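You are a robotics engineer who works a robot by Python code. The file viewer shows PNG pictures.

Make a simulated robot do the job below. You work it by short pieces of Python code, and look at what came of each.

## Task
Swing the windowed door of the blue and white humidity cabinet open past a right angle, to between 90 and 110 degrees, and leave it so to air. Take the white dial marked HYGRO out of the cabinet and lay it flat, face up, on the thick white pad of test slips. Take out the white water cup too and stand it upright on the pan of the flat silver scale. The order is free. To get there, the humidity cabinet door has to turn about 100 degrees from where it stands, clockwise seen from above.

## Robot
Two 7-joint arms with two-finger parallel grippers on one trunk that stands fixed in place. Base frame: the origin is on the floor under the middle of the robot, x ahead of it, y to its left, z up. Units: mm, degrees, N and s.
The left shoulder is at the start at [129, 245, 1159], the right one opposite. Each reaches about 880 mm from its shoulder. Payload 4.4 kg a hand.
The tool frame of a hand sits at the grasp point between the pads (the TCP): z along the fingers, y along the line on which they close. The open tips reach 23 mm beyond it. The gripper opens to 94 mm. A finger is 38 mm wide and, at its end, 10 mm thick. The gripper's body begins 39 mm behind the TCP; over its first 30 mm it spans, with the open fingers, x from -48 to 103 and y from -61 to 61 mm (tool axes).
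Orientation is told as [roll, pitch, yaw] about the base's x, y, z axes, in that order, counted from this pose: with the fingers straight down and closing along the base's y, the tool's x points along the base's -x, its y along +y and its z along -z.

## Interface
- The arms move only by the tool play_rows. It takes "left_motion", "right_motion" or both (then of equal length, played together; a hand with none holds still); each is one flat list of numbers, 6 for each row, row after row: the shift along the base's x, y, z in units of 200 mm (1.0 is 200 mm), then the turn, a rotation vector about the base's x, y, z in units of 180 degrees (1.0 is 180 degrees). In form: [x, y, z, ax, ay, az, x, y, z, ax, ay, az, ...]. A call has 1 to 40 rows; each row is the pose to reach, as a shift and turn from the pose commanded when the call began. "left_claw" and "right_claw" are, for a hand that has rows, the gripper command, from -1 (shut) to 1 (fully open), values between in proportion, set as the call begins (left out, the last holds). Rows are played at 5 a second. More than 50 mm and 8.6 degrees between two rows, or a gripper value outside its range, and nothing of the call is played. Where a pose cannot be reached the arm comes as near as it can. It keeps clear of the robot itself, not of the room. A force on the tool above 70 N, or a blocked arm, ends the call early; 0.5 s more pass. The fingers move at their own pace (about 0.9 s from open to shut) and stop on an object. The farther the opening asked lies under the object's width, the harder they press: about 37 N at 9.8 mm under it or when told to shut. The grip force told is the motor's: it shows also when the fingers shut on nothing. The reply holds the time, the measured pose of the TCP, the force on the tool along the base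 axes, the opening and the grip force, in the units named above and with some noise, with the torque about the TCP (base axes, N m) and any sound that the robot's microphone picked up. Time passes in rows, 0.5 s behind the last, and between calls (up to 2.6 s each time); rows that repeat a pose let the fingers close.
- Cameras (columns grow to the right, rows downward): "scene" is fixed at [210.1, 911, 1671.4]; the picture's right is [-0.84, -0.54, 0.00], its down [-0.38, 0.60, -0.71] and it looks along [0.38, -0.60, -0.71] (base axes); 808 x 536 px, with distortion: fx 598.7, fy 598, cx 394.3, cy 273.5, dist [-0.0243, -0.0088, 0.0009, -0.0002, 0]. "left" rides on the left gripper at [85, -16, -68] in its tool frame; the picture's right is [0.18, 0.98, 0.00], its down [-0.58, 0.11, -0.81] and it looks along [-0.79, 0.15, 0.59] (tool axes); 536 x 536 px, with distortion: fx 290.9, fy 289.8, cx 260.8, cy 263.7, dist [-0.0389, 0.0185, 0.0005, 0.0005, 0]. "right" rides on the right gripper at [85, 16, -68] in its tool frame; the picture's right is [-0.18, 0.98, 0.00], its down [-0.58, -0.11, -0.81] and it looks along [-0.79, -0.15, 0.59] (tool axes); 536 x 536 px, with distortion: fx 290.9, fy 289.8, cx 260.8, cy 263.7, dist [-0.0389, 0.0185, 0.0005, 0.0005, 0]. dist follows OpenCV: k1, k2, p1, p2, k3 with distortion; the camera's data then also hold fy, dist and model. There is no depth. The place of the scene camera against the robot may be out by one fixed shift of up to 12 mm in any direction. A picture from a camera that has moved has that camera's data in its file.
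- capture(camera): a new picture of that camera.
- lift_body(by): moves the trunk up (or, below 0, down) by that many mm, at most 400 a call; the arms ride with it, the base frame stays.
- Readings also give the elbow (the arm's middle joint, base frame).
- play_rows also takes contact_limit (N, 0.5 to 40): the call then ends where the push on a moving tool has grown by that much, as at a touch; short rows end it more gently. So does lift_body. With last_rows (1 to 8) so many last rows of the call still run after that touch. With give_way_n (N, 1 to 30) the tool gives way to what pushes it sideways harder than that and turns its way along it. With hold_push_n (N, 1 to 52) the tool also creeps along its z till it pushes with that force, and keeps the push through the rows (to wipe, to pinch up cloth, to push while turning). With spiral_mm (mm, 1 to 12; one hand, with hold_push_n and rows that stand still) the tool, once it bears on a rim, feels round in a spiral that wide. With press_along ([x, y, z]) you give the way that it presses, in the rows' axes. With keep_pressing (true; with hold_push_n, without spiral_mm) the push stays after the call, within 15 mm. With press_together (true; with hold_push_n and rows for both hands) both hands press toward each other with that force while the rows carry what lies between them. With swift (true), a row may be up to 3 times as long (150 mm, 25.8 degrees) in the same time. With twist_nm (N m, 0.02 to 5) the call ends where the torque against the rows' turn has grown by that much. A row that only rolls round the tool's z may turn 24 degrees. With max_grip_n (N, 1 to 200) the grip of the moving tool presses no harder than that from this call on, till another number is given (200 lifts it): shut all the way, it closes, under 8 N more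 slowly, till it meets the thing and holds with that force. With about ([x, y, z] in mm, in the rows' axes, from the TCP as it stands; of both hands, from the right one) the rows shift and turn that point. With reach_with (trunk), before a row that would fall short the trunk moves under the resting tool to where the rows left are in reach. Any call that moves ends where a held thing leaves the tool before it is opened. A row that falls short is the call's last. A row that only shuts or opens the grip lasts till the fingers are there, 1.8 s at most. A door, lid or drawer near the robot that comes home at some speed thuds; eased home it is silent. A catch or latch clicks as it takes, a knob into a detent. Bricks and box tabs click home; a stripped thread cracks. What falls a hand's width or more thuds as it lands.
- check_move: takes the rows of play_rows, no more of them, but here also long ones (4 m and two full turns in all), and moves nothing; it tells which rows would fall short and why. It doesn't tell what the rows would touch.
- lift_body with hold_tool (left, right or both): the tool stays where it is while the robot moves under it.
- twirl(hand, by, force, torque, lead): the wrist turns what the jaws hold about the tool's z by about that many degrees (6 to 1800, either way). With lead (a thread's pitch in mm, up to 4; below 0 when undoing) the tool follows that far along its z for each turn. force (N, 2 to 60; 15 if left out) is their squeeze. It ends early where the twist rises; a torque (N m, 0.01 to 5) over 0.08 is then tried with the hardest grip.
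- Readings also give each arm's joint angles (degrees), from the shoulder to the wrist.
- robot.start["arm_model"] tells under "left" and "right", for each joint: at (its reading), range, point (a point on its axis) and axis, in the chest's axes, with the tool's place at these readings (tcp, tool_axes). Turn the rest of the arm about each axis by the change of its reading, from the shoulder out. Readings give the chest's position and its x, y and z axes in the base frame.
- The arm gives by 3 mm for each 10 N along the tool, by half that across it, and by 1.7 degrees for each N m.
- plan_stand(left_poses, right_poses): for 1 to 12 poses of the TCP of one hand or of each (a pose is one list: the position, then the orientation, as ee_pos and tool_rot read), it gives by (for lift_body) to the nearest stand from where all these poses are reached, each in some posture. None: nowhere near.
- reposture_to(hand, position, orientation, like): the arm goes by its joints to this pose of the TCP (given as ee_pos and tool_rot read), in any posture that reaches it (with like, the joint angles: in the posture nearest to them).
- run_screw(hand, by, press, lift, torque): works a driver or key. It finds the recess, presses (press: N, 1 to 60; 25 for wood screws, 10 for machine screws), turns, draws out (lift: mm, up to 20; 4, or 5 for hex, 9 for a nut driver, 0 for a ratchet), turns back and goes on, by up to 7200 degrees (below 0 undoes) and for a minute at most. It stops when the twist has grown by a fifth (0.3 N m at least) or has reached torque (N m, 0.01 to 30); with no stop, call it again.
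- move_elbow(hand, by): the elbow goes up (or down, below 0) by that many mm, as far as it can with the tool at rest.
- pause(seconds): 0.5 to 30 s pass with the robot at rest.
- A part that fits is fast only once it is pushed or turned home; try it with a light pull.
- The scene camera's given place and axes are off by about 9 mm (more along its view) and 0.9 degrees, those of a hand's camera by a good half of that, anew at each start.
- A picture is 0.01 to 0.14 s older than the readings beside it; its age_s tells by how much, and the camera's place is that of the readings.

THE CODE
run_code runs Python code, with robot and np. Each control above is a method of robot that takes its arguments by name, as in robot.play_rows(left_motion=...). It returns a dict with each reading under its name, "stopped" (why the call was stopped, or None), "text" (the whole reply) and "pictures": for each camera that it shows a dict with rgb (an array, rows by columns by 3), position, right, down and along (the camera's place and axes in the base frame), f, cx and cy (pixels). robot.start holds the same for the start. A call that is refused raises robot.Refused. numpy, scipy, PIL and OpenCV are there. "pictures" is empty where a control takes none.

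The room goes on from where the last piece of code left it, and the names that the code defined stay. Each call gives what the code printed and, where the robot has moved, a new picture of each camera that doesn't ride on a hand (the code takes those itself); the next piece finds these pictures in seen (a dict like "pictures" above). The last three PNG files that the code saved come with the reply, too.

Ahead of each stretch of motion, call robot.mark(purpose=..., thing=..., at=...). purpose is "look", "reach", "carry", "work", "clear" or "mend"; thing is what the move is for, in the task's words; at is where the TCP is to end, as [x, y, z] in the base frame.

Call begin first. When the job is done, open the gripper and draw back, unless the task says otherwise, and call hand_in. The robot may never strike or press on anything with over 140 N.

Request:
begin()

```text
The code runs in /workdir/runs/start0.
t: 0.0
left_ee_pos: [348.5, 368.7, 1175.5]
left_tool_rot: [-0.1, 0.0, -0.1]
left_force: [0.3, 0.7, -0.8]
left_ft_torque: [0.01, -0.02, 0.03]
left_grip_width: 93.6
left_finger_force: 0.0
left_joint angles: [8.9, 90.0, 48.6, 139.6, -57.8, 115.2, -120.8]
left_elbow: [169.5, 616.5, 1175.0]
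right_ee_pos: [458.7, 26.2, 1189.2]
right_tool_rot: [0.0, 0.0, 0.0]
right_force: [0.2, 1.0, 0.1]
right_ft_torque: [0.0, 0.0, -0.02]
right_grip_width: 93.8
right_finger_force: 0.0
right_joint angles: [115.1, 41.3, -58.8, 116.0, -69.7, 100.6, -76.3]
right_elbow: [506.7, -310.8, 1274.9]
trunk travel left (down, up): [-173.0, 215.0]
chest position: [105.6, 0.4, 1164.5]
chest axes: [[0.9557, -0.0002, -0.2942], [0.0002, 1.0, 0.0], [0.2942, -0.0001, 0.9557]]
at 0 s; pictures: scene
```

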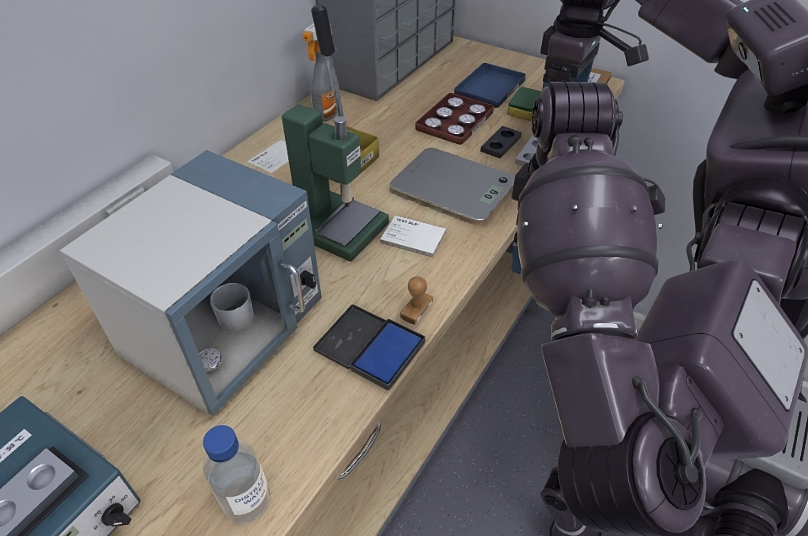

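```python
from PIL import Image
import cv2, json
print(robot.start.keys())
print(robot.start['arm_model'])
P={}
for c in ['scene','left','right']:
    r=robot.capture(camera=c)
    p=r['pictures'][c]; P[c]=p
    print(c,{k:v for k,v in p.items() if k!='rgb'})
Image.fromarray(P['scene']['rgb']).resize((1616,1072),Image.LANCZOS).save('s.png')
Image.fromarray(P['left']['rgb']).resize((1072,1072),Image.LANCZOS).save('l.png')
Image.fromarray(P['right']['rgb']).resize((1072,1072),Image.LANCZOS).save('r.png')
```

```text
dict_keys(['stopped', 'text', 't', 'left_ee_pos', 'left_tool_rot', 'left_force', 'left_ft_torque', 'left_grip_width', 'left_finger_force', 'left_joint angles', 'left_elbow', 'right_ee_pos', 'right_tool_rot', 'right_force', 'right_ft_torque', 'right_grip_width', 'right_finger_force', 'right_joint angles', 'right_elbow', 'trunk travel left (down, up)', 'chest position', 'chest axes', 'pictures', 'arm_model'])
{'left': {'at': [8.89, 90.0, 48.63, 139.56, -57.78, 115.16, -120.77], 'range': [[-66.0, 170.0], [-23.0, 147.0], [-147.0, 147.0], [2.0, 144.0], [-164.0, 164.0], [-115.0, 115.0], [-172.0, 172.0]], 'point': [[20.0, 170.8, 0.0], [23.4, 244.7, 0.3], [28.5, 356.9, 0.6], [57.7, 617.8, 28.1], [106.7, 551.6, 108.4], [181.2, 368.7, 235.8], [197.4, 368.8, 183.2]], 'axis': [[0.0, -0.9553, -0.2955], [0.988, -0.0457, 0.1476], [-0.0457, -0.999, -0.0033], [0.839, -0.0365, -0.5429], [-0.3169, 0.7782, -0.5421], [0.8216, 0.5109, 0.2531], [-0.2942, -0.0003, 0.9557]], 'slides': [False, False, False, False, False, False, False], 'tcp': [228.9, 368.8, 81.0], 'tool_axes': [[-0.9557, 0.0008, -0.2942], [0.0007, 1.0, 0.0005], [0.2942, 0.0003, -0.9557]]}, 'right': {'at': [115.06, 41.3, -58.75, 116.02, -69.7, 100.63, -76.33], 'range': [[-66.0, 170.0], [-23.0, 147.0], [-147.0, 147.0], [2.0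, 144.0], [-164.0, 164.0], [-115.0, 115.0], [-172.0, 172.0]], 'point': [[20.0, -170.8, 0.0], [39.8, -235.6, 29.7], [132.7, -266.6, 84.8], [352.4, -309.5, 224.6], [346.8, -198.9, 255.5], [282.0, 25.6, 280.9], [298.1, 25.6, 228.4]], 'axis': [[0.0, -0.9553, 0.2955], [0.4236, -0.2677, -0.8654], [0.8268, -0.2761, 0.4901], [-0.5541, -0.25, 0.794], [-0.2759, 0.9551, 0.1082], [-0.9289, -0.2359, -0.2856], [0.2939, 0.0, -0.9558]], 'slides': [False, False, False, False, False, False, False], 'tcp': [329.6, 25.6, 126.1], 'tool_axes': [[-0.9558, 0.0004, -0.2939], [0.0004, 1.0, 0.0001], [0.2939, 0.0, -0.9558]]}}
scene {'position': array([ 210.1,  911. , 1671.4]), 'right': array([-0.8434, -0.5373,  0.    ]), 'down': array([-0.3803,  0.5969, -0.7065]), 'along': array([ 0.3796, -0.5958, -0.7077]), 'f': 598.7, 'cx': 394.3, 'cy': 273.5, 'fy': 598.0, 'dist': array([-0.0243, -0.0088,  0.0009, -0.0002,  0.    ]), 'model': 'radial', 'age_s': 0.088}
left {'position': array([ 263.3,  351.5, 1243.3]), 'right': array([-1.828e-01,  9.832e-01, -5.000e-04]), 'down': array([0.5807, 0.1084, 0.8069]), 'along': array([ 0.7934,  0.1472, -0.5907]), 'f': 290.9, 'cx': 260.8, 'cy': 263.7, 'fy': 289.8, 'dist': array([-0.0389,  0.0185,  0.0005,  0.0005,  0.    ]), 'model': 'radial', 'age_s': 0.107}
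right {'position': array([ 371.9,   41.5, 1258.3]), 'right': array([ 1.853e-01,  9.827e-01, -9.000e-04]), 'down': array([ 0.5808, -0.1087,  0.8068]), 'along': array([ 0.7927, -0.15  , -0.5909]), 'f': 290.9, 'cx': 260.8, 'cy': 263.7, 'fy': 289.8, 'dist': array([-0.0389,  0.0185,  0.0005,  0.0005,  0.    ]), 'model': 'radial', 'age_s': 0.099}
at 0 s; pictures: s.png, l.png, r.png
```

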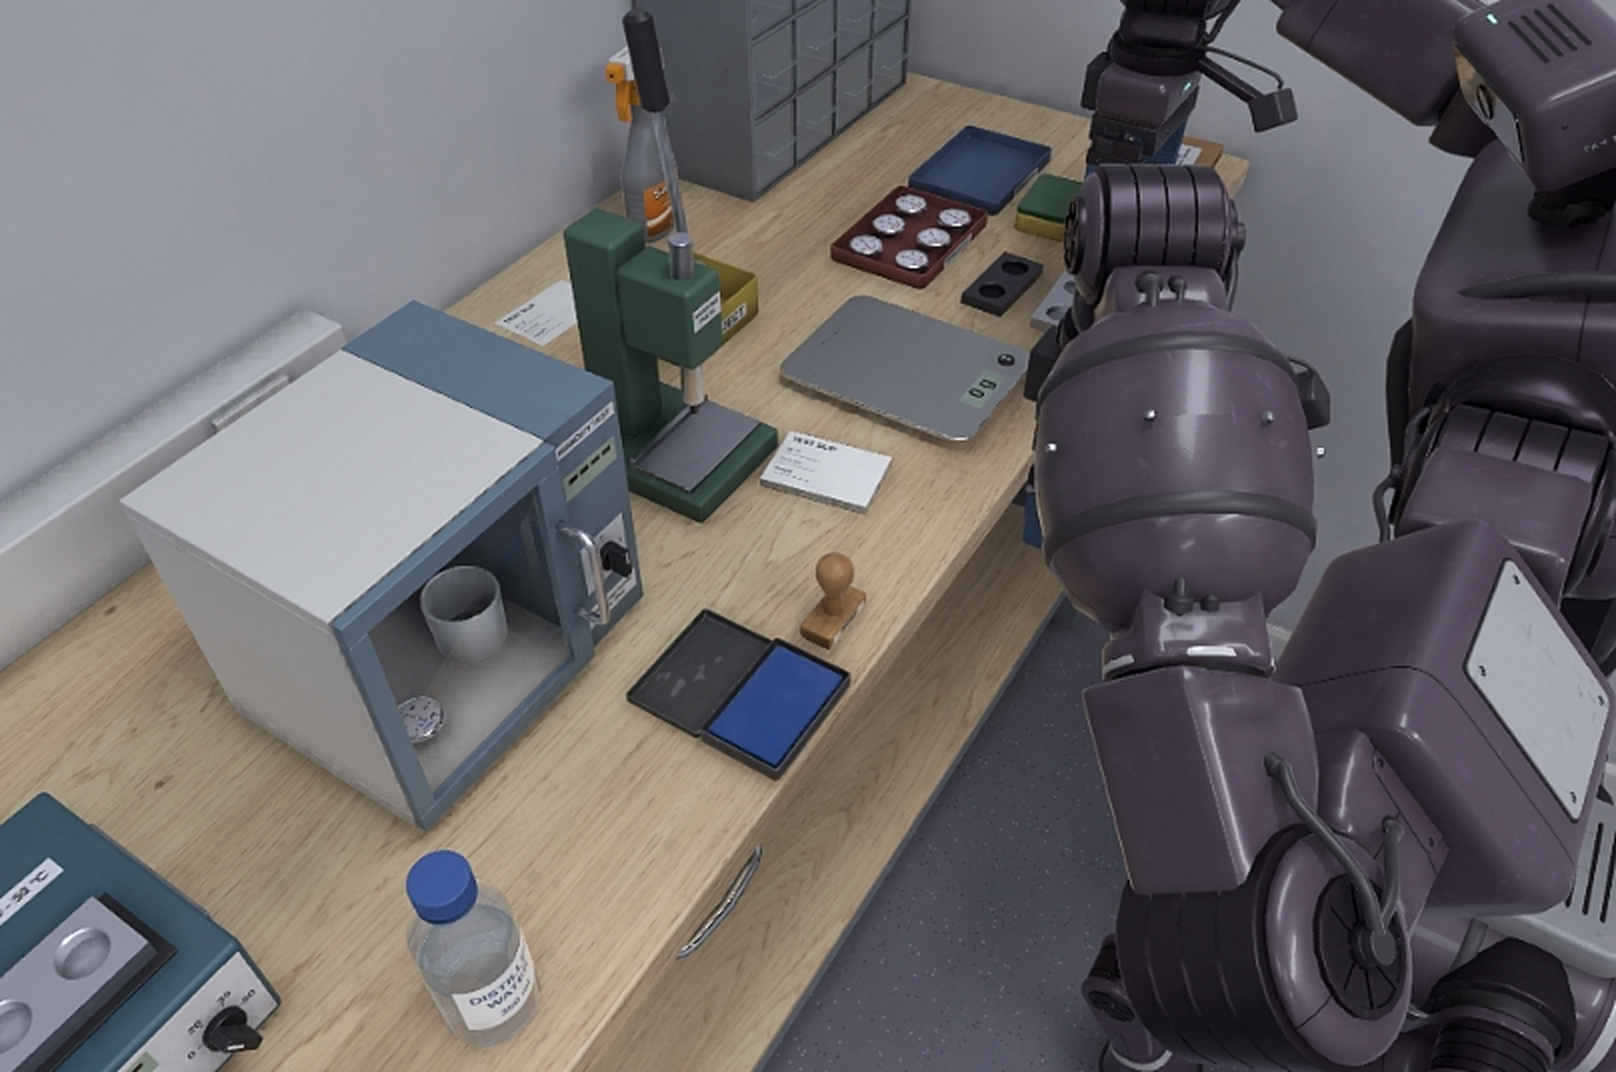

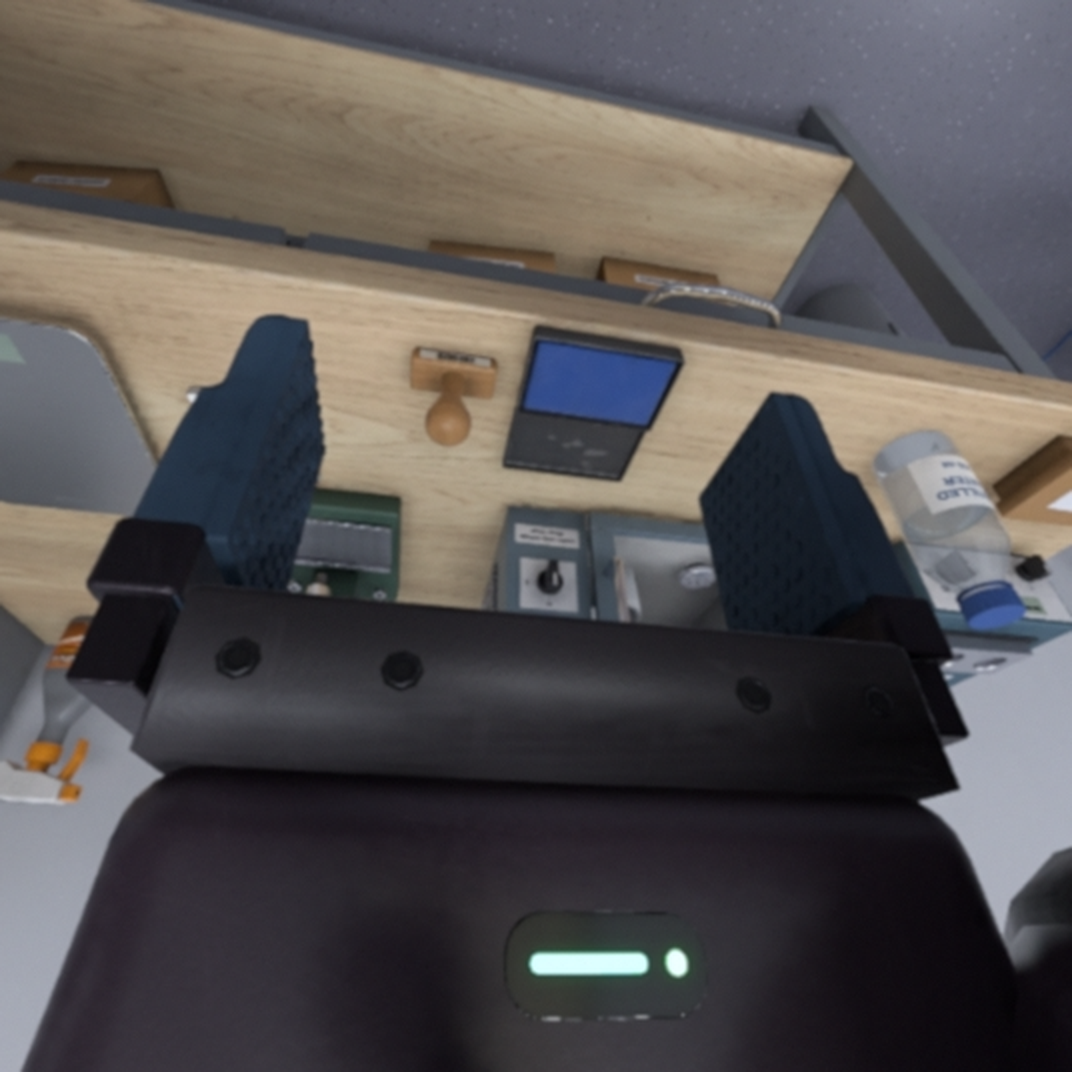

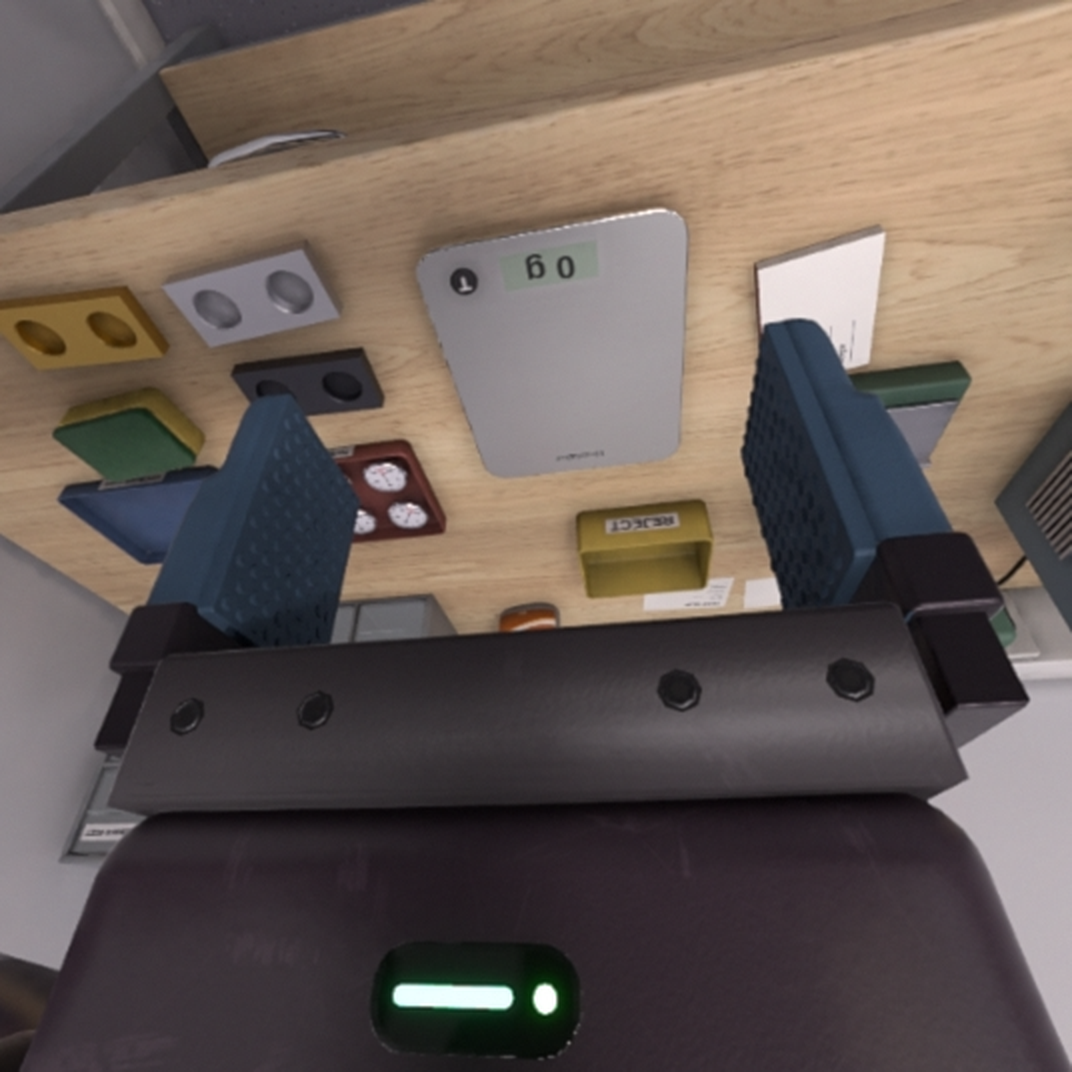

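```python
from scipy.spatial.transform import Rotation as Rot
from PIL import ImageDraw
np.set_printoptions(precision=1,suppress=True,linewidth=160)
def Kmat(p): return np.array([[p['f'],0,p['cx']],[0,p['fy'],p['cy']],[0,0,1.]])
def Rc(p): return np.array([p['right'],p['down'],p['along']]).T
def ray(p,uv):
    n=cv2.undistortPoints(np.array([[uv]],float),Kmat(p),np.array(p['dist']))[0,0]
    d=Rc(p)@np.array([n[0],n[1],1.]); return np.array(p['position'],float),d/np.linalg.norm(d)
def onz(p,uv,z):
    o,d=ray(p,uv); return o+d*(z-o[2])/d[2]
def onplane(p,uv,q,n):
    o,d=ray(p,uv); return o+d*np.dot(np.array(q)-o,n)/np.dot(d,n)
def proj(p,X):
    X=np.atleast_2d(np.array(X,float)); c=(X-p['position'])@Rc(p)
    uv,_=cv2.projectPoints(c,np.zeros(3),np.zeros(3),Kmat(p),np.array(p['dist'])); return uv[:,0,:].squeeze()
def tri(*obs):
    A=np.zeros((3,3));b=np.zeros(3)
    for p,uv in obs:
        o,d=ray(p,uv);M=np.eye(3)-np.outer(d,d);A+=M;b+=M@o
    X=np.linalg.solve(A,b)
    return X,[round(float(np.linalg.norm(np.cross(X-ray(p,uv)[0],ray(p,uv)[1]))),1) for p,uv in obs]
def crop(p,box,name,s=6,pts=None,step=10,gain=1.0):
    x0,y0,x1,y1=box
    a=p['rgb']
    if gain!=1: a=(255*(a/255.)**(1/gain)).astype(np.uint8)
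    im=Image.fromarray(a).crop(box).resize(((x1-x0)*s,(y1-y0)*s),Image.BICUBIC)
    d=ImageDraw.Draw(im)
    for x in range((x0+step-1)//step*step,x1,step):
        X=(x-x0+.5)*s; d.line([X,0,X,8],fill='yellow'); d.text((X+2,8),str(x),fill='yellow')
        for y in range((y0+step-1)//step*step,y1,step):
            Y=(y-y0+.5)*s; d.ellipse([X-1,Y-1,X+1,Y+1],fill='red')
    for y in range((y0+step-1)//step*step,y1,step):
        Y=(y-y0+.5)*s; d.line([0,Y,8,Y],fill='yellow'); d.text((10,Y-5),str(y),fill='yellow')
    if pts is not None:
        for u,v in np.atleast_2d(pts):
            X=(u-x0+.5)*s;Y=(v-y0+.5)*s; d.ellipse([X-2,Y-2,X+2,Y+2],fill='lime')
    im.save(name)
def avg(cam,n=6):
    ps=[robot.capture(camera=cam)['pictures'][cam] for _ in range(n)]
    p=dict(ps[0]); p['rgb']=np.mean([q['rgb'] for q in ps],0).astype(np.uint8)
    for k in ['position','right','down','along']: p[k]=np.mean([q[k] for q in ps],0)
    return p
S0=avg('scene');L0=avg('left');R0=avg('right')
crop(S0,(150,180,340,430),'a.png',s=5)
crop(S0,(300,130,530,400),'b.png',s=5)
crop(L0,(180,140,380,330),'c.png',s=6)
```

```text
at 0 s; pictures: a.png, b.png, c.png
```

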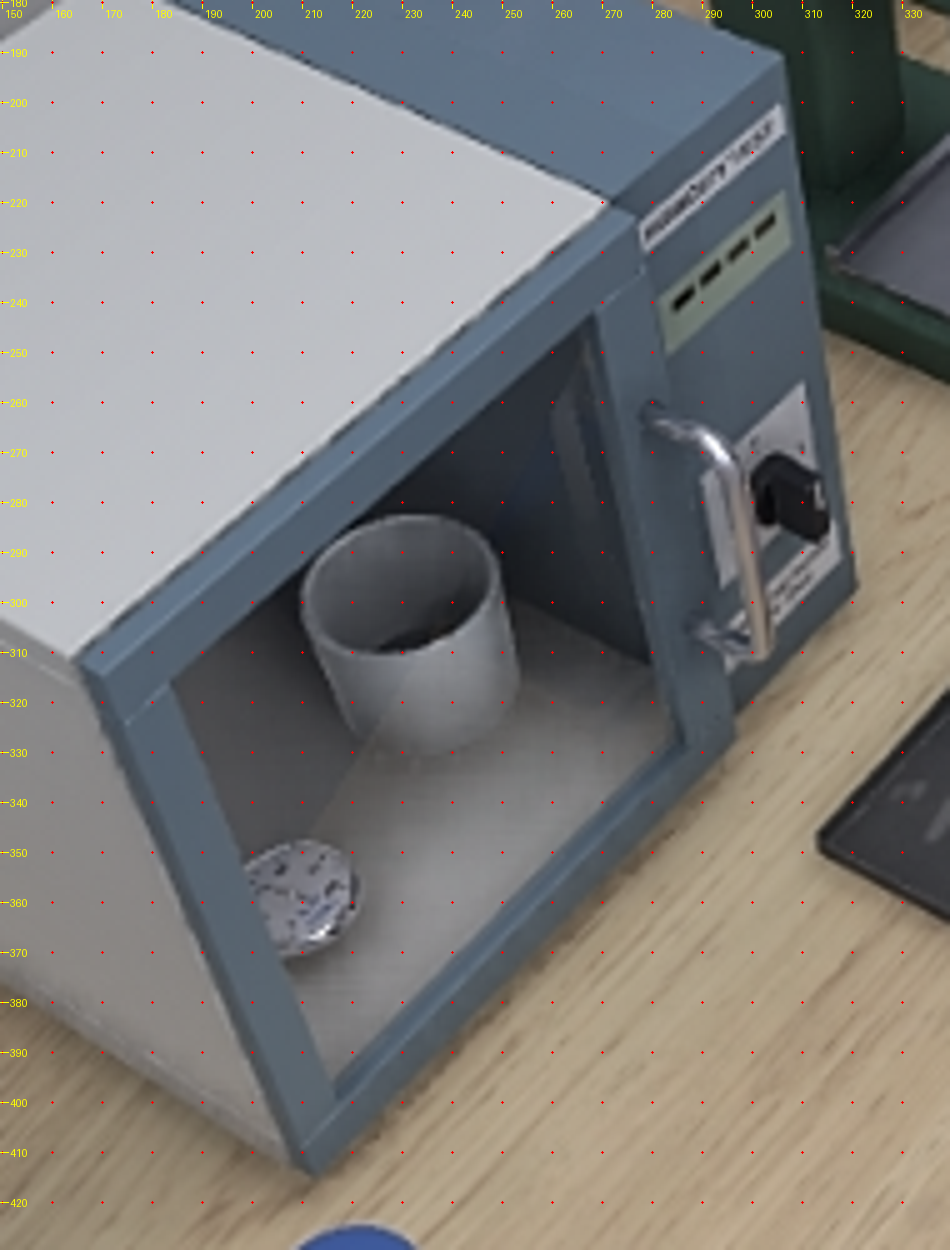

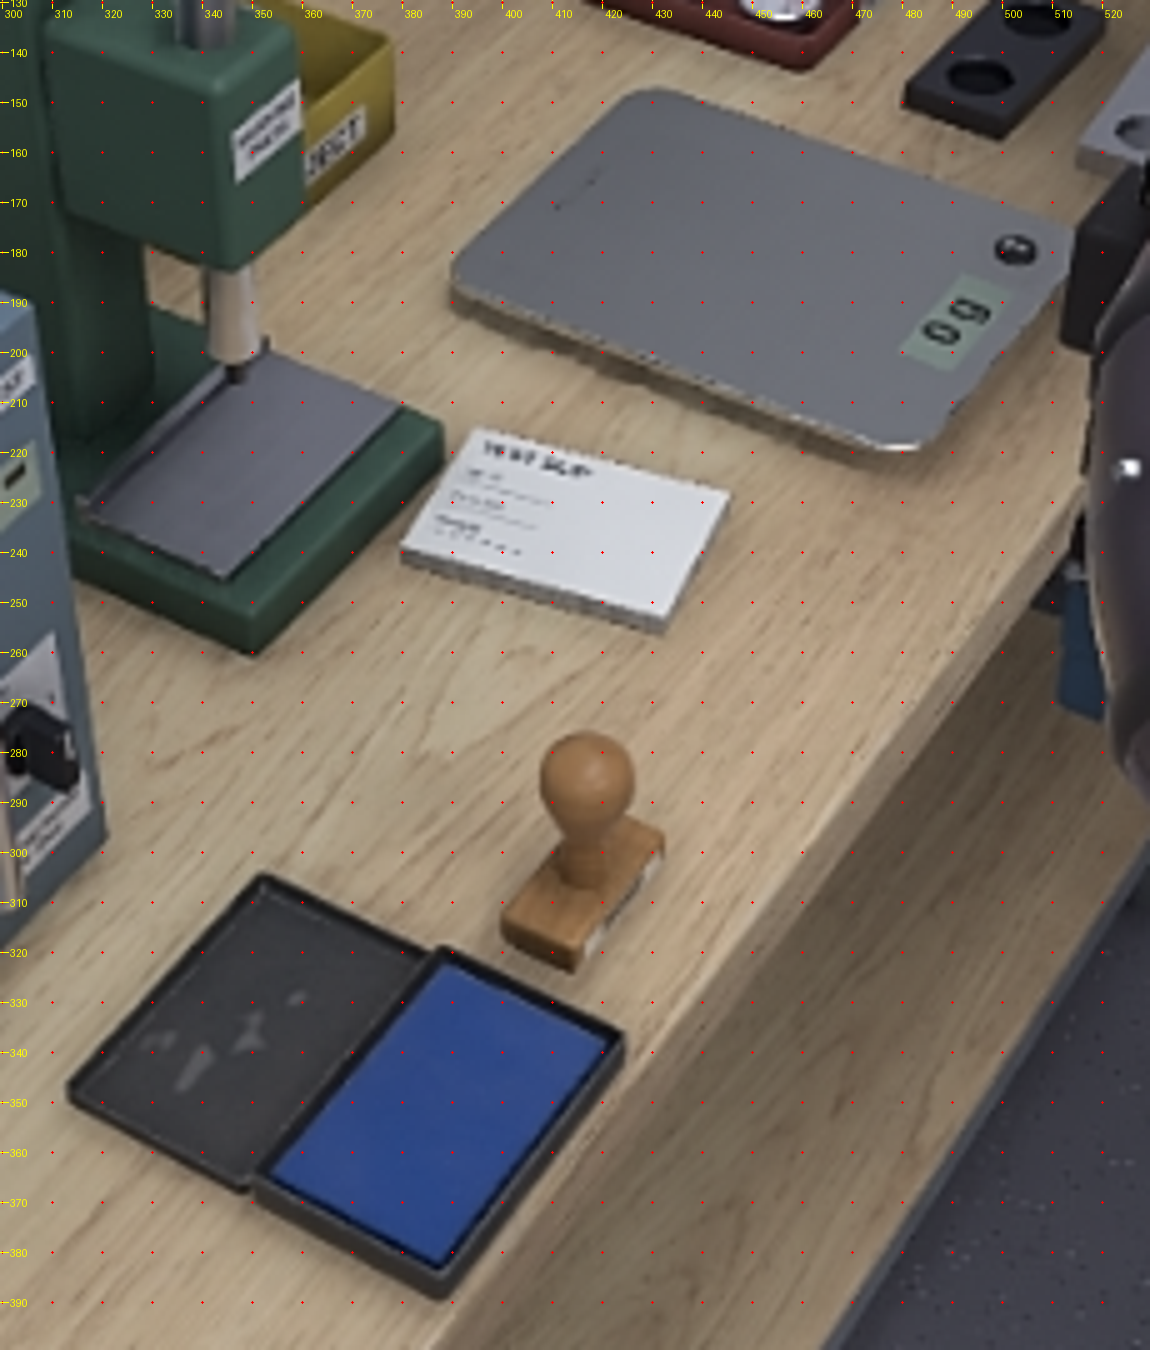

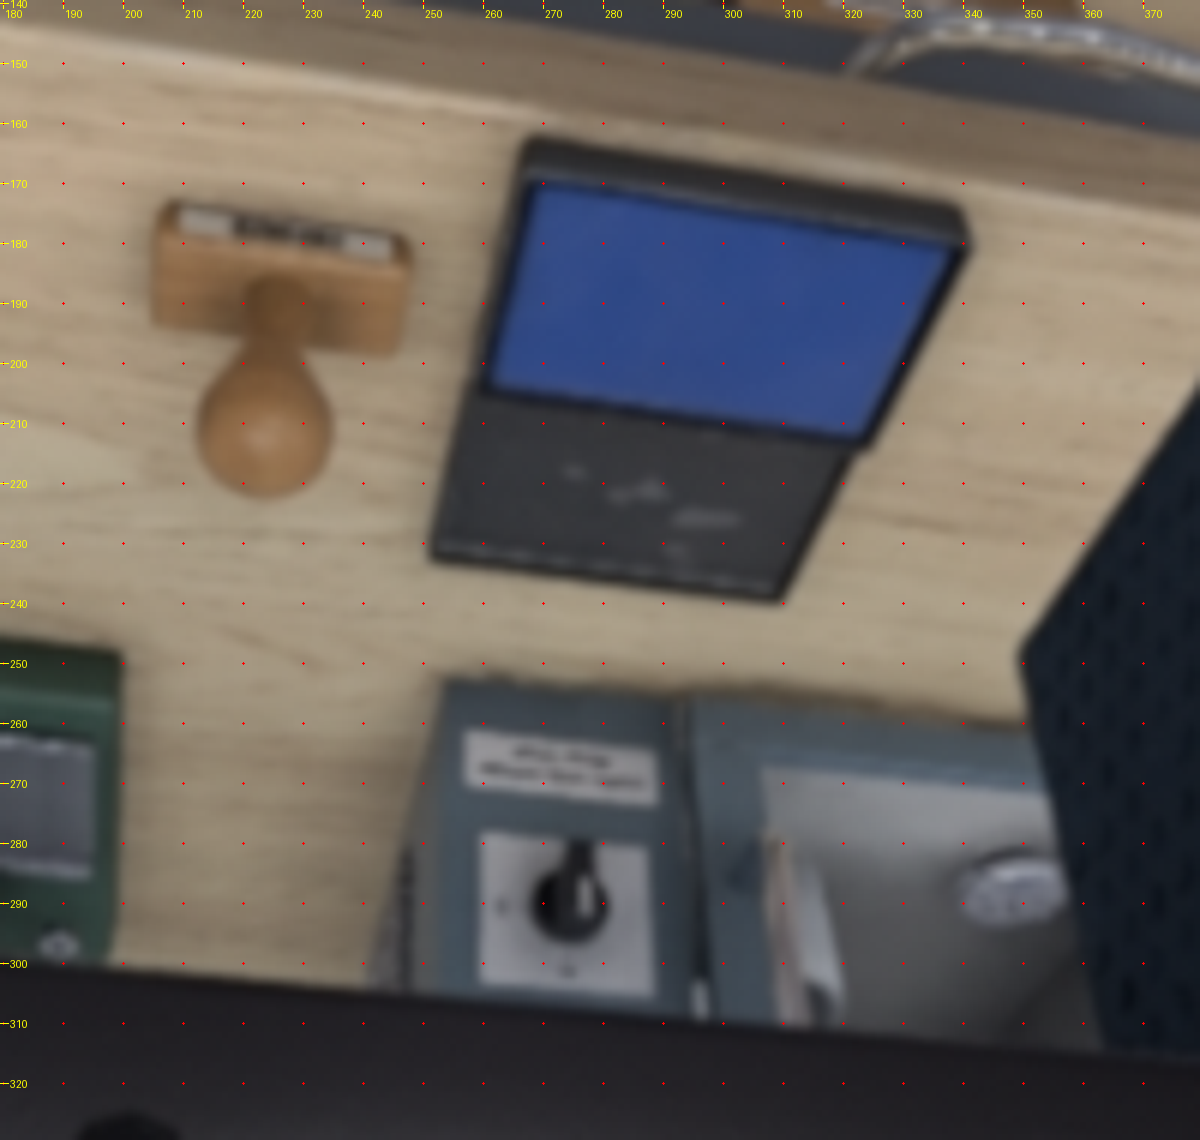

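```python
crop(R0,(190,80,520,310),'a.png',s=4)
crop(S0,(40,130,340,536),'b.png',s=3)
crop(S0,(380,40,560,230),'c.png',s=6)
pairs={'ink_near_right':((420.8,337.8),(268.7,169.6)),'ink_near_left':((387.5,382.6),(337.5,180.6)),'ink_far_left':((353.5,364),(322.8,211.8)),'ink_far_right':((389,321.5),(261,204)),
'lid far right':((352,304),(251,233)),'lid far left':((313,347),(309.5,240)),'stamp ball':((417,285.5),(223.5,211)),'cab br':((321,297),(253.5,252.5)),'dial':((209.5,358.5),(348.5,288.5)),'press':((350,260.5),(199.5,248)),'door br':((296.5,327),(295,255)),'cap':((220,440),(497,306))}
for k,(a,b) in pairs.items(): print(k,*tri((S0,a),(L0,b)))
```

```text
ink_near_right [483.2 398.9 942. ] [7.3, 7.3]
ink_near_left [485.2 491.6 936.3] [5.7, 5.7]
ink_far_left [545.  492.3 935.5] [7.7, 7.7]
ink_far_right [541.8 399.3 942. ] [8.5, 8.5]
lid far right [616.9 395.6 932.1] [10.3, 10.3]
lid far left [619.6 496.5 927.4] [9.0, 9.0]
stamp ball [522.5 348.  987.7] [10.0, 10.0]
cab br [672.1 408.4 927.9] [10.7, 10.7]
dial [723.7 609.3 948.7] [9.5, 9.5]
press [682.2 311.6 925.8] [12.8, 12.8]
door br [663.3 482.4 930.2] [10.9, 10.9]
cap [ 553.1  730.9 1062.3] [6.3, 6.3]
at 0 s; pictures: a.png, b.png, c.png
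```

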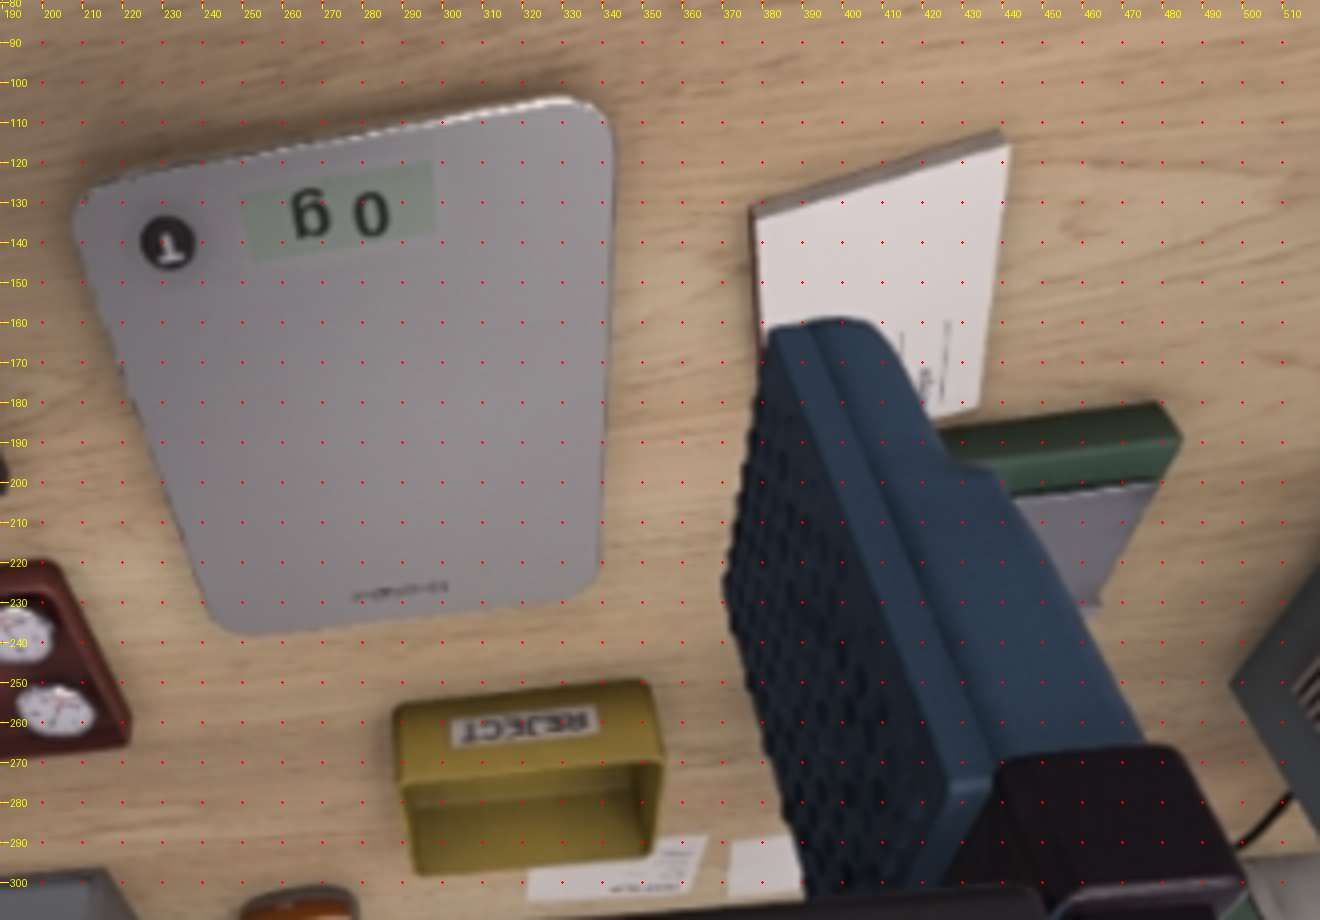

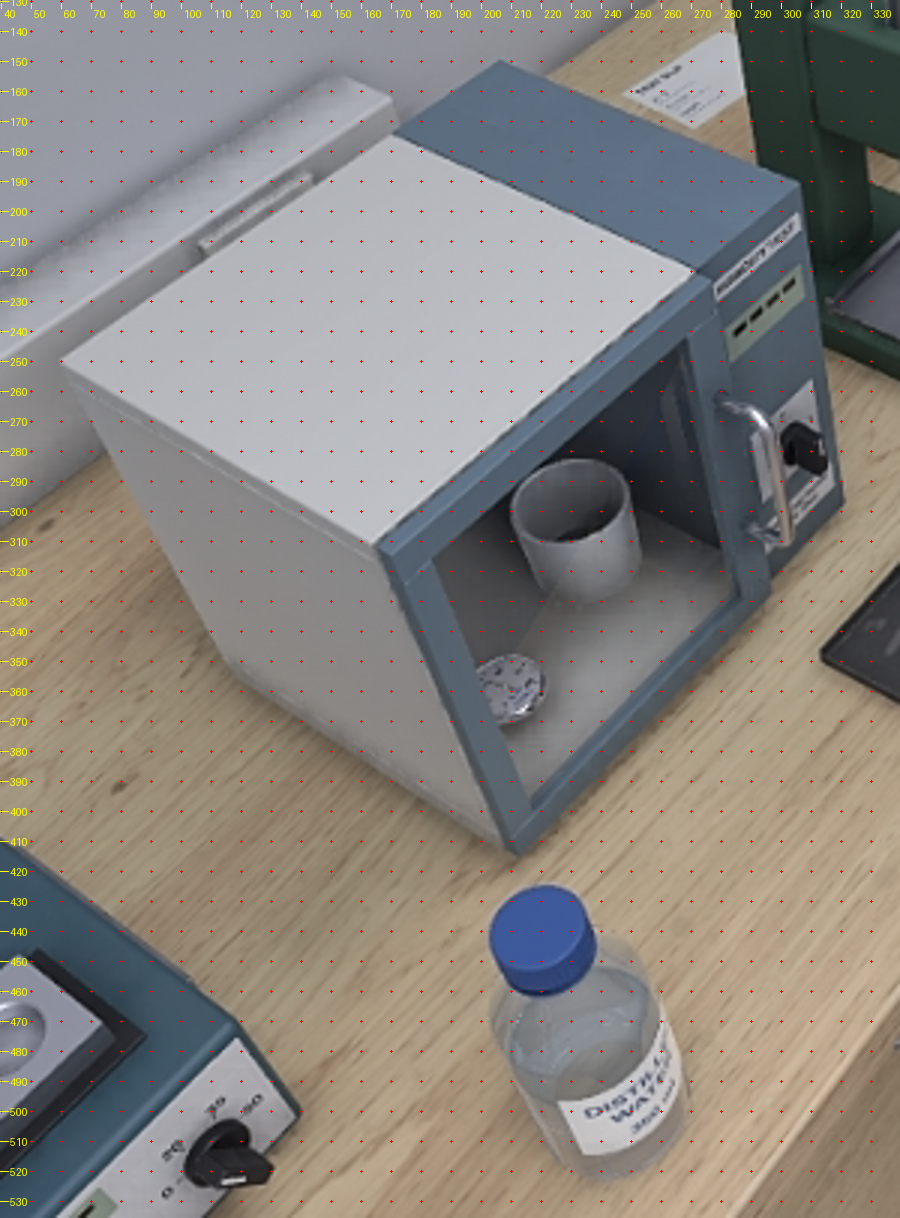

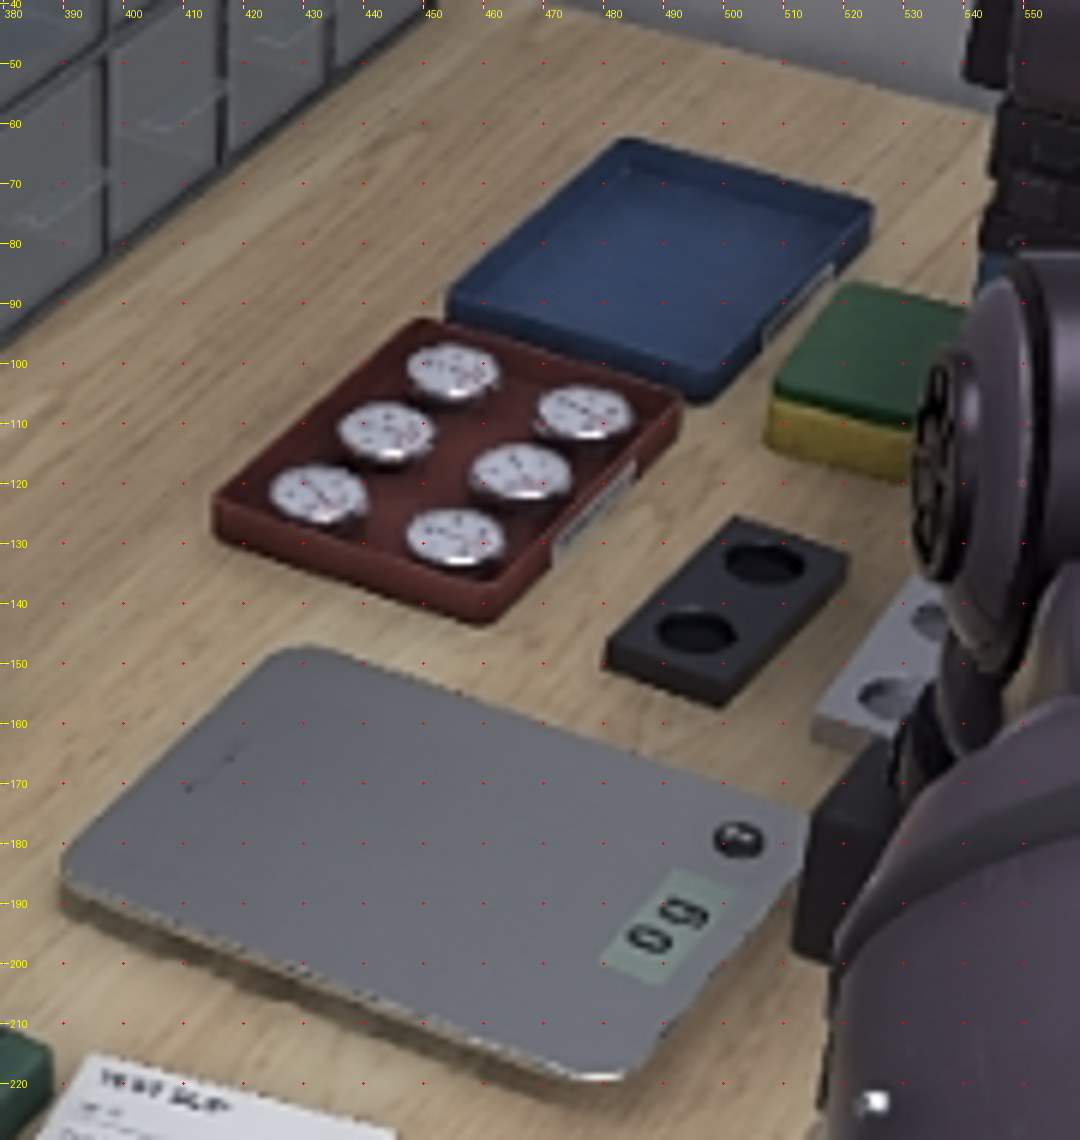

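```python
from scipy.optimize import least_squares
views={'S0':('scene',S0),'L0':('left',L0),'R0':('right',R0)}
obs={}
def add(v,**k):
    for n,uv in k.items(): obs.setdefault(n,{})[v]=uv
add('S0',ink_nr=(420.8,337.8),ink_nl=(387.5,382.6),ink_fl=(353.5,364),ink_fr=(389,321.5),lid_fr=(352,304),lid_fl=(313,347),ball=(417,285.5),cab_br=(321,297),press_b=(350,260.5),door_br=(296.5,327),
 smudge=(359,329.3),tare=(502.6,179.2),zero=(488,196),g=(493.6,191.6),pad_nr=(445.5,228.3),pad_nl=(432.7,253.2),pad_fl=(379.5,238.8),pad_fr=(394.5,215.2),dialA=(455.2,128.8),dialB=(432.6,121.7),hole=(495.7,144.6),plate_nl=(344.5,244.3),
 top_fl=(164,311),top_bl=(60,251),top_br=(206,149.5),top_fr=(306,190.5),top_fm=(271.5,220),top_bm=(170.3,174.5),door_tl=(169.8,315),door_bl=(212.3,414.8),door_tr=(276.5,223))
add('L0',ink_nr=(268.7,169.6),ink_nl=(337.5,180.6),ink_fl=(322.8,211.8),ink_fr=(261,204),lid_fr=(251,233),lid_fl=(309.5,240),ball=(223.5,211),cab_br=(253.5,252.5),press_b=(199.5,248),door_br=(295,255),smudge=(275,218),plate_nl=(195.3,263.5))
add('R0',tare=(231.4,140),zero=(282.3,132.8),g=(267,133),pad_nr=(378,134.3),pad_nl=(442.3,115.3),pad_fl=(434,181),dialA=(192.3,238),dialB=(203.3,257),hole=(170.7,193),press_b=(479.5,180),plate_nl=(478.8,199.5),cab_br=(497,250.5))
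level=[['ink_nr','ink_nl','ink_fl','ink_fr'],['lid_fr','lid_fl'],['zero','g'],['pad_nr','pad_nl','pad_fl','pad_fr'],['dialA','dialB'],['top_fl','top_bl','top_br','top_fr','top_fm','top_bm'],['door_tl','door_tr'],['door_bl','door_br']]
vert=[('top_fr','cab_br'),('door_tl','door_bl'),('door_tr','door_br')]
def corr(p,c):
    q=dict(p); R=Rc(p); q['position']=p['position']+R@c[:3]
    R2=R@Rot.from_rotvec(np.radians(c[3:])).as_matrix()
    q['right'],q['down'],q['along']=R2.T; return q
def extra(X):
    r=[]
    a=X['top_bl']-X['top_fl'];b=X['top_fr']-X['top_fl']
    r.append(a@b/np.linalg.norm(b)/0.5)
    r+=list((X['top_br']-X['top_fl']-a-b)[:2]/0.5)
    r.append((X['smudge'][2]-1.5-X['press_b'][2])/1.5)
    return r
CAL={k:np.zeros(6) for k in ['scene','left','right']}
XX={}
def BA(verbose=True):
    global XX
    names=list(obs); cams=['scene','left','right']
    x0=[CAL[c] for c in cams]
    for n in names:
        o=[(corr(views[v][1],CAL[views[v][0]]),uv) for v,uv in obs[n].items()]
        x0.append(XX[n] if n in XX else (tri(*o)[0] if len(o)>1 else onz(*o[0],1000)))
    def f(x,rep=False):
        C={c:x[6*i:6*i+6] for i,c in enumerate(cams)}
        X={n:x[18+3*i:21+3*i] for i,n in enumerate(names)}
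        r=[]
        for v,(c,p) in views.items():
            q=corr(p,C[c]); ns=[n for n in names if v in obs[n]]
            if not ns: continue
            e=np.atleast_2d(proj(q,[X[n] for n in ns]))-np.array([obs[n][v] for n in ns])
            if rep: print(v,'rms',np.sqrt((e**2).mean()).round(2),[(n,ee.round(1)) for n,ee in zip(ns,e) if np.abs(ee).max()>1.2])
            r+=list(e.ravel()/0.6)
        r+=list(C['scene']/np.array([7,7,10,.55,.55,.55]))
        for c in cams[1:]: r+=list(C[c]/np.array([3,3,3.5,.33,.33,.33]))
        for g in level:
            z=np.array([X[n][2] for n in g]); r+=list((z-z.mean())/0.3)
        for a,b in vert: r+=list((X[a]-X[b])[:2]/0.5)
        r+=extra(X)
        return np.array(r)
    s=least_squares(f,np.concatenate(x0),loss='soft_l1',f_scale=2.,x_scale='jac')
    for i,c in enumerate(cams): CAL[c]=s.x[6*i:6*i+6]
    XX={n:s.x[18+3*i:21+3*i] for i,n in enumerate(names)}
    sd=np.sqrt(np.diag(np.linalg.pinv(s.jac.T@s.jac)))
    f(s.x,True)
    for i,c in enumerate(cams): print(c,np.round(CAL[c],2).tolist(),np.round(sd[6*i:6*i+6],2).tolist())
    if verbose:
        for i,n in enumerate(names): print(n,XX[n],sd[18+3*i:21+3*i])
def V(v): return corr(views[v][1],CAL[views[v][0]])
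BA()
```

```text
S0 rms 1.96 [('cab_br', array([ -3., -15.]))]
L0 rms 5.13 [('cab_br', array([-25.1,  -0.8]))]
R0 rms 13.77 [('cab_br', array([  0.7, -67.5]))]
scene [-6.55, 6.99, 8.83, -1.0, -0.25, 0.12] [5.43, 4.98, 8.77, 0.23, 0.25, 0.24]
left [-0.3, 0.62, -1.73, 0.01, -0.31, 0.11] [2.67, 2.56, 2.94, 0.26, 0.31, 0.27]
right [-0.46, 0.01, -0.2, 0.15, 0.22, -0.42] [2.83, 2.61, 3.01, 0.29, 0.31, 0.25]
ink_nr [496.4 403.5 912.1] [3.5 3.2 5. ]
ink_nl [495.9 501.4 912.1] [3.5 3.9 5. ]
ink_fl [557.  501.5 912.2] [4. 4. 5.]
ink_fr [557.4 403.5 912.2] [4.  3.3 5. ]
lid_fr [632.8 399.8 905.3] [4.6 3.5 5.1]
lid_fl [632.6 505.2 905.3] [4.6 4.2 5.1]
ball [537.6 349.4 959.5] [3.9 3.  4.8]
cab_br [732.9 367.6 872.9] [5.5 3.8 5.9]
press_b [696.8 313.9 900.7] [5.2 3.3 5.1]
door_br [677.4 489.9 908.4] [4.9 4.1 5.2]
smudge [594.2 434.3 901.2] [4.3 3.6 5.2]
tare [562.8 -32.9 915.3] [4.3 4.1 5.8]
zero [564.4  31.7 915.2] [4.1 3.5 5.3]
g [561.3  13.  915.2] [4.1 3.6 5.3]
pad_nr [591.9 151.7 907.2] [4.2 3.  4.9]
pad_nl [578.9 224.7 907.4] [4.1 3.  4.9]
pad_fl [681.1 243.3 907.3] [5.  3.1 4.9]
pad_fr [694.  171.9 907.3] [5.2 3.6 4.9]
dialA [ 737.9 -152.9  910.2] [6.7 6.1 6.2]
dialB [ 796.  -151.9  910.2] [7.4 6.2 6.2]
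hole [ 634.  -148.2  908.7] [5.7 6.1 6.7]
plate_nl [711.4 308.  927.3] [5.3 3.3 4.9]
top_fl [ 730.6  657.7 1081.4] [5.7 5.5 4.2]
top_bl [ 942.2  659.4 1081.3] [8.2 5.9 4.2]
top_br [ 944.6  369.2 1081.4] [8.  4.2 4.1]
top_fr [ 732.8  367.5 1081.4] [5.5 3.8 4.1]
top_fm [ 731.   449.1 1081.4] [5.7 4.2 4.2]
top_bm [ 943.5  450.7 1081.4] [8.2 4.7 4.2]
door_tl [ 677.5  679.7 1130.4] [5.2 5.6 3.8]
door_bl [677.6 679.7 908.5] [5.2 5.6 5.2]
door_tr [ 677.4  489.9 1130.4] [4.9 4.1 3.8]
at 0 s; pictures: none, as the robot has not moved
```

```python
del obs['cab_br']['R0']
XX={}
BA()
print(onz(V('R0'),(497,250.5),XX['cab_br'][2]))
```

```text
S0 rms 0.21 []
L0 rms 0.25 []
R0 rms 0.14 []
scene [-5.82, 7.89, 8.24, -0.95, -0.39, 0.09] [5.22, 4.96, 8.6, 0.22, 0.23, 0.22]
left [-0.43, 0.92, -2.39, -0.12, -0.15, 0.07] [2.65, 2.57, 3.0, 0.26, 0.28, 0.26]
right [-0.29, -0.19, 0.44, -0.05, 0.03, -0.26] [2.81, 2.6, 3.02, 0.29, 0.29, 0.23]
ink_nr [497.2 404.6 912.6] [3.5 3.2 4.9]
ink_nl [496.5 502.6 912.6] [3.5 3.9 4.9]
ink_fl [557.8 502.9 912.7] [3.9 3.9 4.9]
ink_fr [558.4 404.7 912.7] [3.9 3.3 4.9]
lid_fr [633.7 401.2 906.2] [4.5 3.4 5.1]
lid_fl [633.3 506.7 906.2] [4.5 4.1 5.1]
ball [538.8 350.4 959.7] [3.9 2.9 4.8]
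cab_br [689.  414.9 904. ] [5.  3.6 5.3]
press_b [700.4 313.8 899.7] [5.1 3.2 5.1]
door_br [677.8 491.6 909.6] [4.9 4.  5.1]
smudge [595.6 435.6 901. ] [4.2 3.5 5.1]
tare [565.4 -34.2 913.5] [4.3 4.  5.8]
zero [566.9  30.8 913.7] [4.1 3.4 5.3]
g [563.8  12.  913.7] [4.1 3.5 5.3]
pad_nr [594.7 151.1 906.1] [4.1 2.9 4.9]
pad_nl [581.7 224.3 906.2] [4.  2.9 4.9]
pad_fl [684.4 242.7 906.2] [4.9 3.  4.9]
pad_fr [696.6 171.7 906.2] [5.2 3.5 4.9]
dialA [ 742.7 -156.6  907.2] [6.6 6.  6.2]
dialB [ 801.4 -155.9  907.2] [7.3 6.1 6.2]
hole [ 637.7 -151.4  905.7] [5.6 6.  6.6]
plate_nl [715.2 308.  926.2] [5.2 3.1 4.9]
top_fl [ 686.7  680.9 1131.3] [5.2 5.5 3.8]
top_bl [ 881.1  682.7 1131.2] [7.2 5.8 3.8]
top_br [ 883.6  416.9 1131.2] [7.  4.  3.8]
top_fr [ 689.   415.  1131.2] [4.9 3.6 3.8]
top_fm [ 687.7  490.1 1131.2] [5.1 4.2 3.8]
top_bm [ 882.5  491.7 1131.2] [7.2 4.5 3.8]
door_tl [ 677.6  681.2 1131.1] [5.  5.5 3.8]
door_bl [677.7 681.3 909.6] [5.1 5.5 5.2]
door_tr [ 677.8  491.5 1131.1] [4.8 4.  3.8]
[885.9 415.2 904. ]
at 0 s; pictures: none, as the robot has not moved
```

```python
s=V('S0');l=V('L0')
print('handle feet',onplane(s,(280,262),(677.7,0,0),(1,0,0)),onplane(s,(290.5,306),(677.7,0,0),(1,0,0)))
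for uv in [(295.5,273),(302,307)]: print('bar',onplane(s,uv,(0,503,0),(0,1,0)))
print('cap',tri((s,(219.5,439)),(l,(499,307))))
print('dial',tri((s,(209,358.5)),(l,(348.5,288.5))))
def Rt(rpy): return Rot.from_euler('xyz',rpy,degrees=True).as_matrix()@np.diag([-1,1,-1.])
lt=dict(L0); Rl=Rt(robot.start['left_tool_rot']); lt['position']=Rl.T@(L0['position']-np.array(robot.start['left_ee_pos']))
for k in ['right','down','along']: lt[k]=Rl.T@L0[k]
print(lt['position'])
for uv in [(93,293.5),(453,322.5)]: print('rail',onz(lt,uv,-39))
for uv in [(153,160),(162,223),(143,294),(112,270),(140,160)]: print('fingerR',onplane(lt,uv,(0,-47,0),(0,1,0)))
for uv in [(387,197),(350,248),(364,314),(435,300)]: print('fingerL',onplane(lt,uv,(0,47,0),(0,1,0)))
crop(L0,(400,190,536,340),'a.png',s=7)
crop(L0,(20,140,200,400),'b.png',s=5,gain=1.8)
crop(S0,(500,0,680,290),'c.png',s=4,gain=1.6)
```

```text
handle feet [ 677.7  499.1 1064.1] [677.7 495.9 966. ]
bar [ 646.6  503.  1062.3]
bar [645.8 503.  990.4]
cap (array([ 557.5,  745.4, 1057.6]), [0.6, 0.6])
dial (array([736.2, 621.8, 933.3]), [0.2, 0.2])
[ 85.2 -17.5 -67.8]
rail [ 30.7 -40.9 -39. ]
rail [ 31.6  38.9 -39. ]
fingerR [ 10.3 -47.   33.5]
fingerR [-28.4 -47.   35.6]
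fingerR [-29.3 -47.   -5.4]
fingerR [ 10.4 -47.  -20.2]
fingerR [ 20.6 -47.   18.5]
fingerL [18.  47.  22.6]
fingerL [-16.7  47.   23.8]
fingerL [-17.8  47.  -11.9]
fingerL [ 21.   47.  -26.3]
at 0 s; pictures: a.png, b.png, c.png
```

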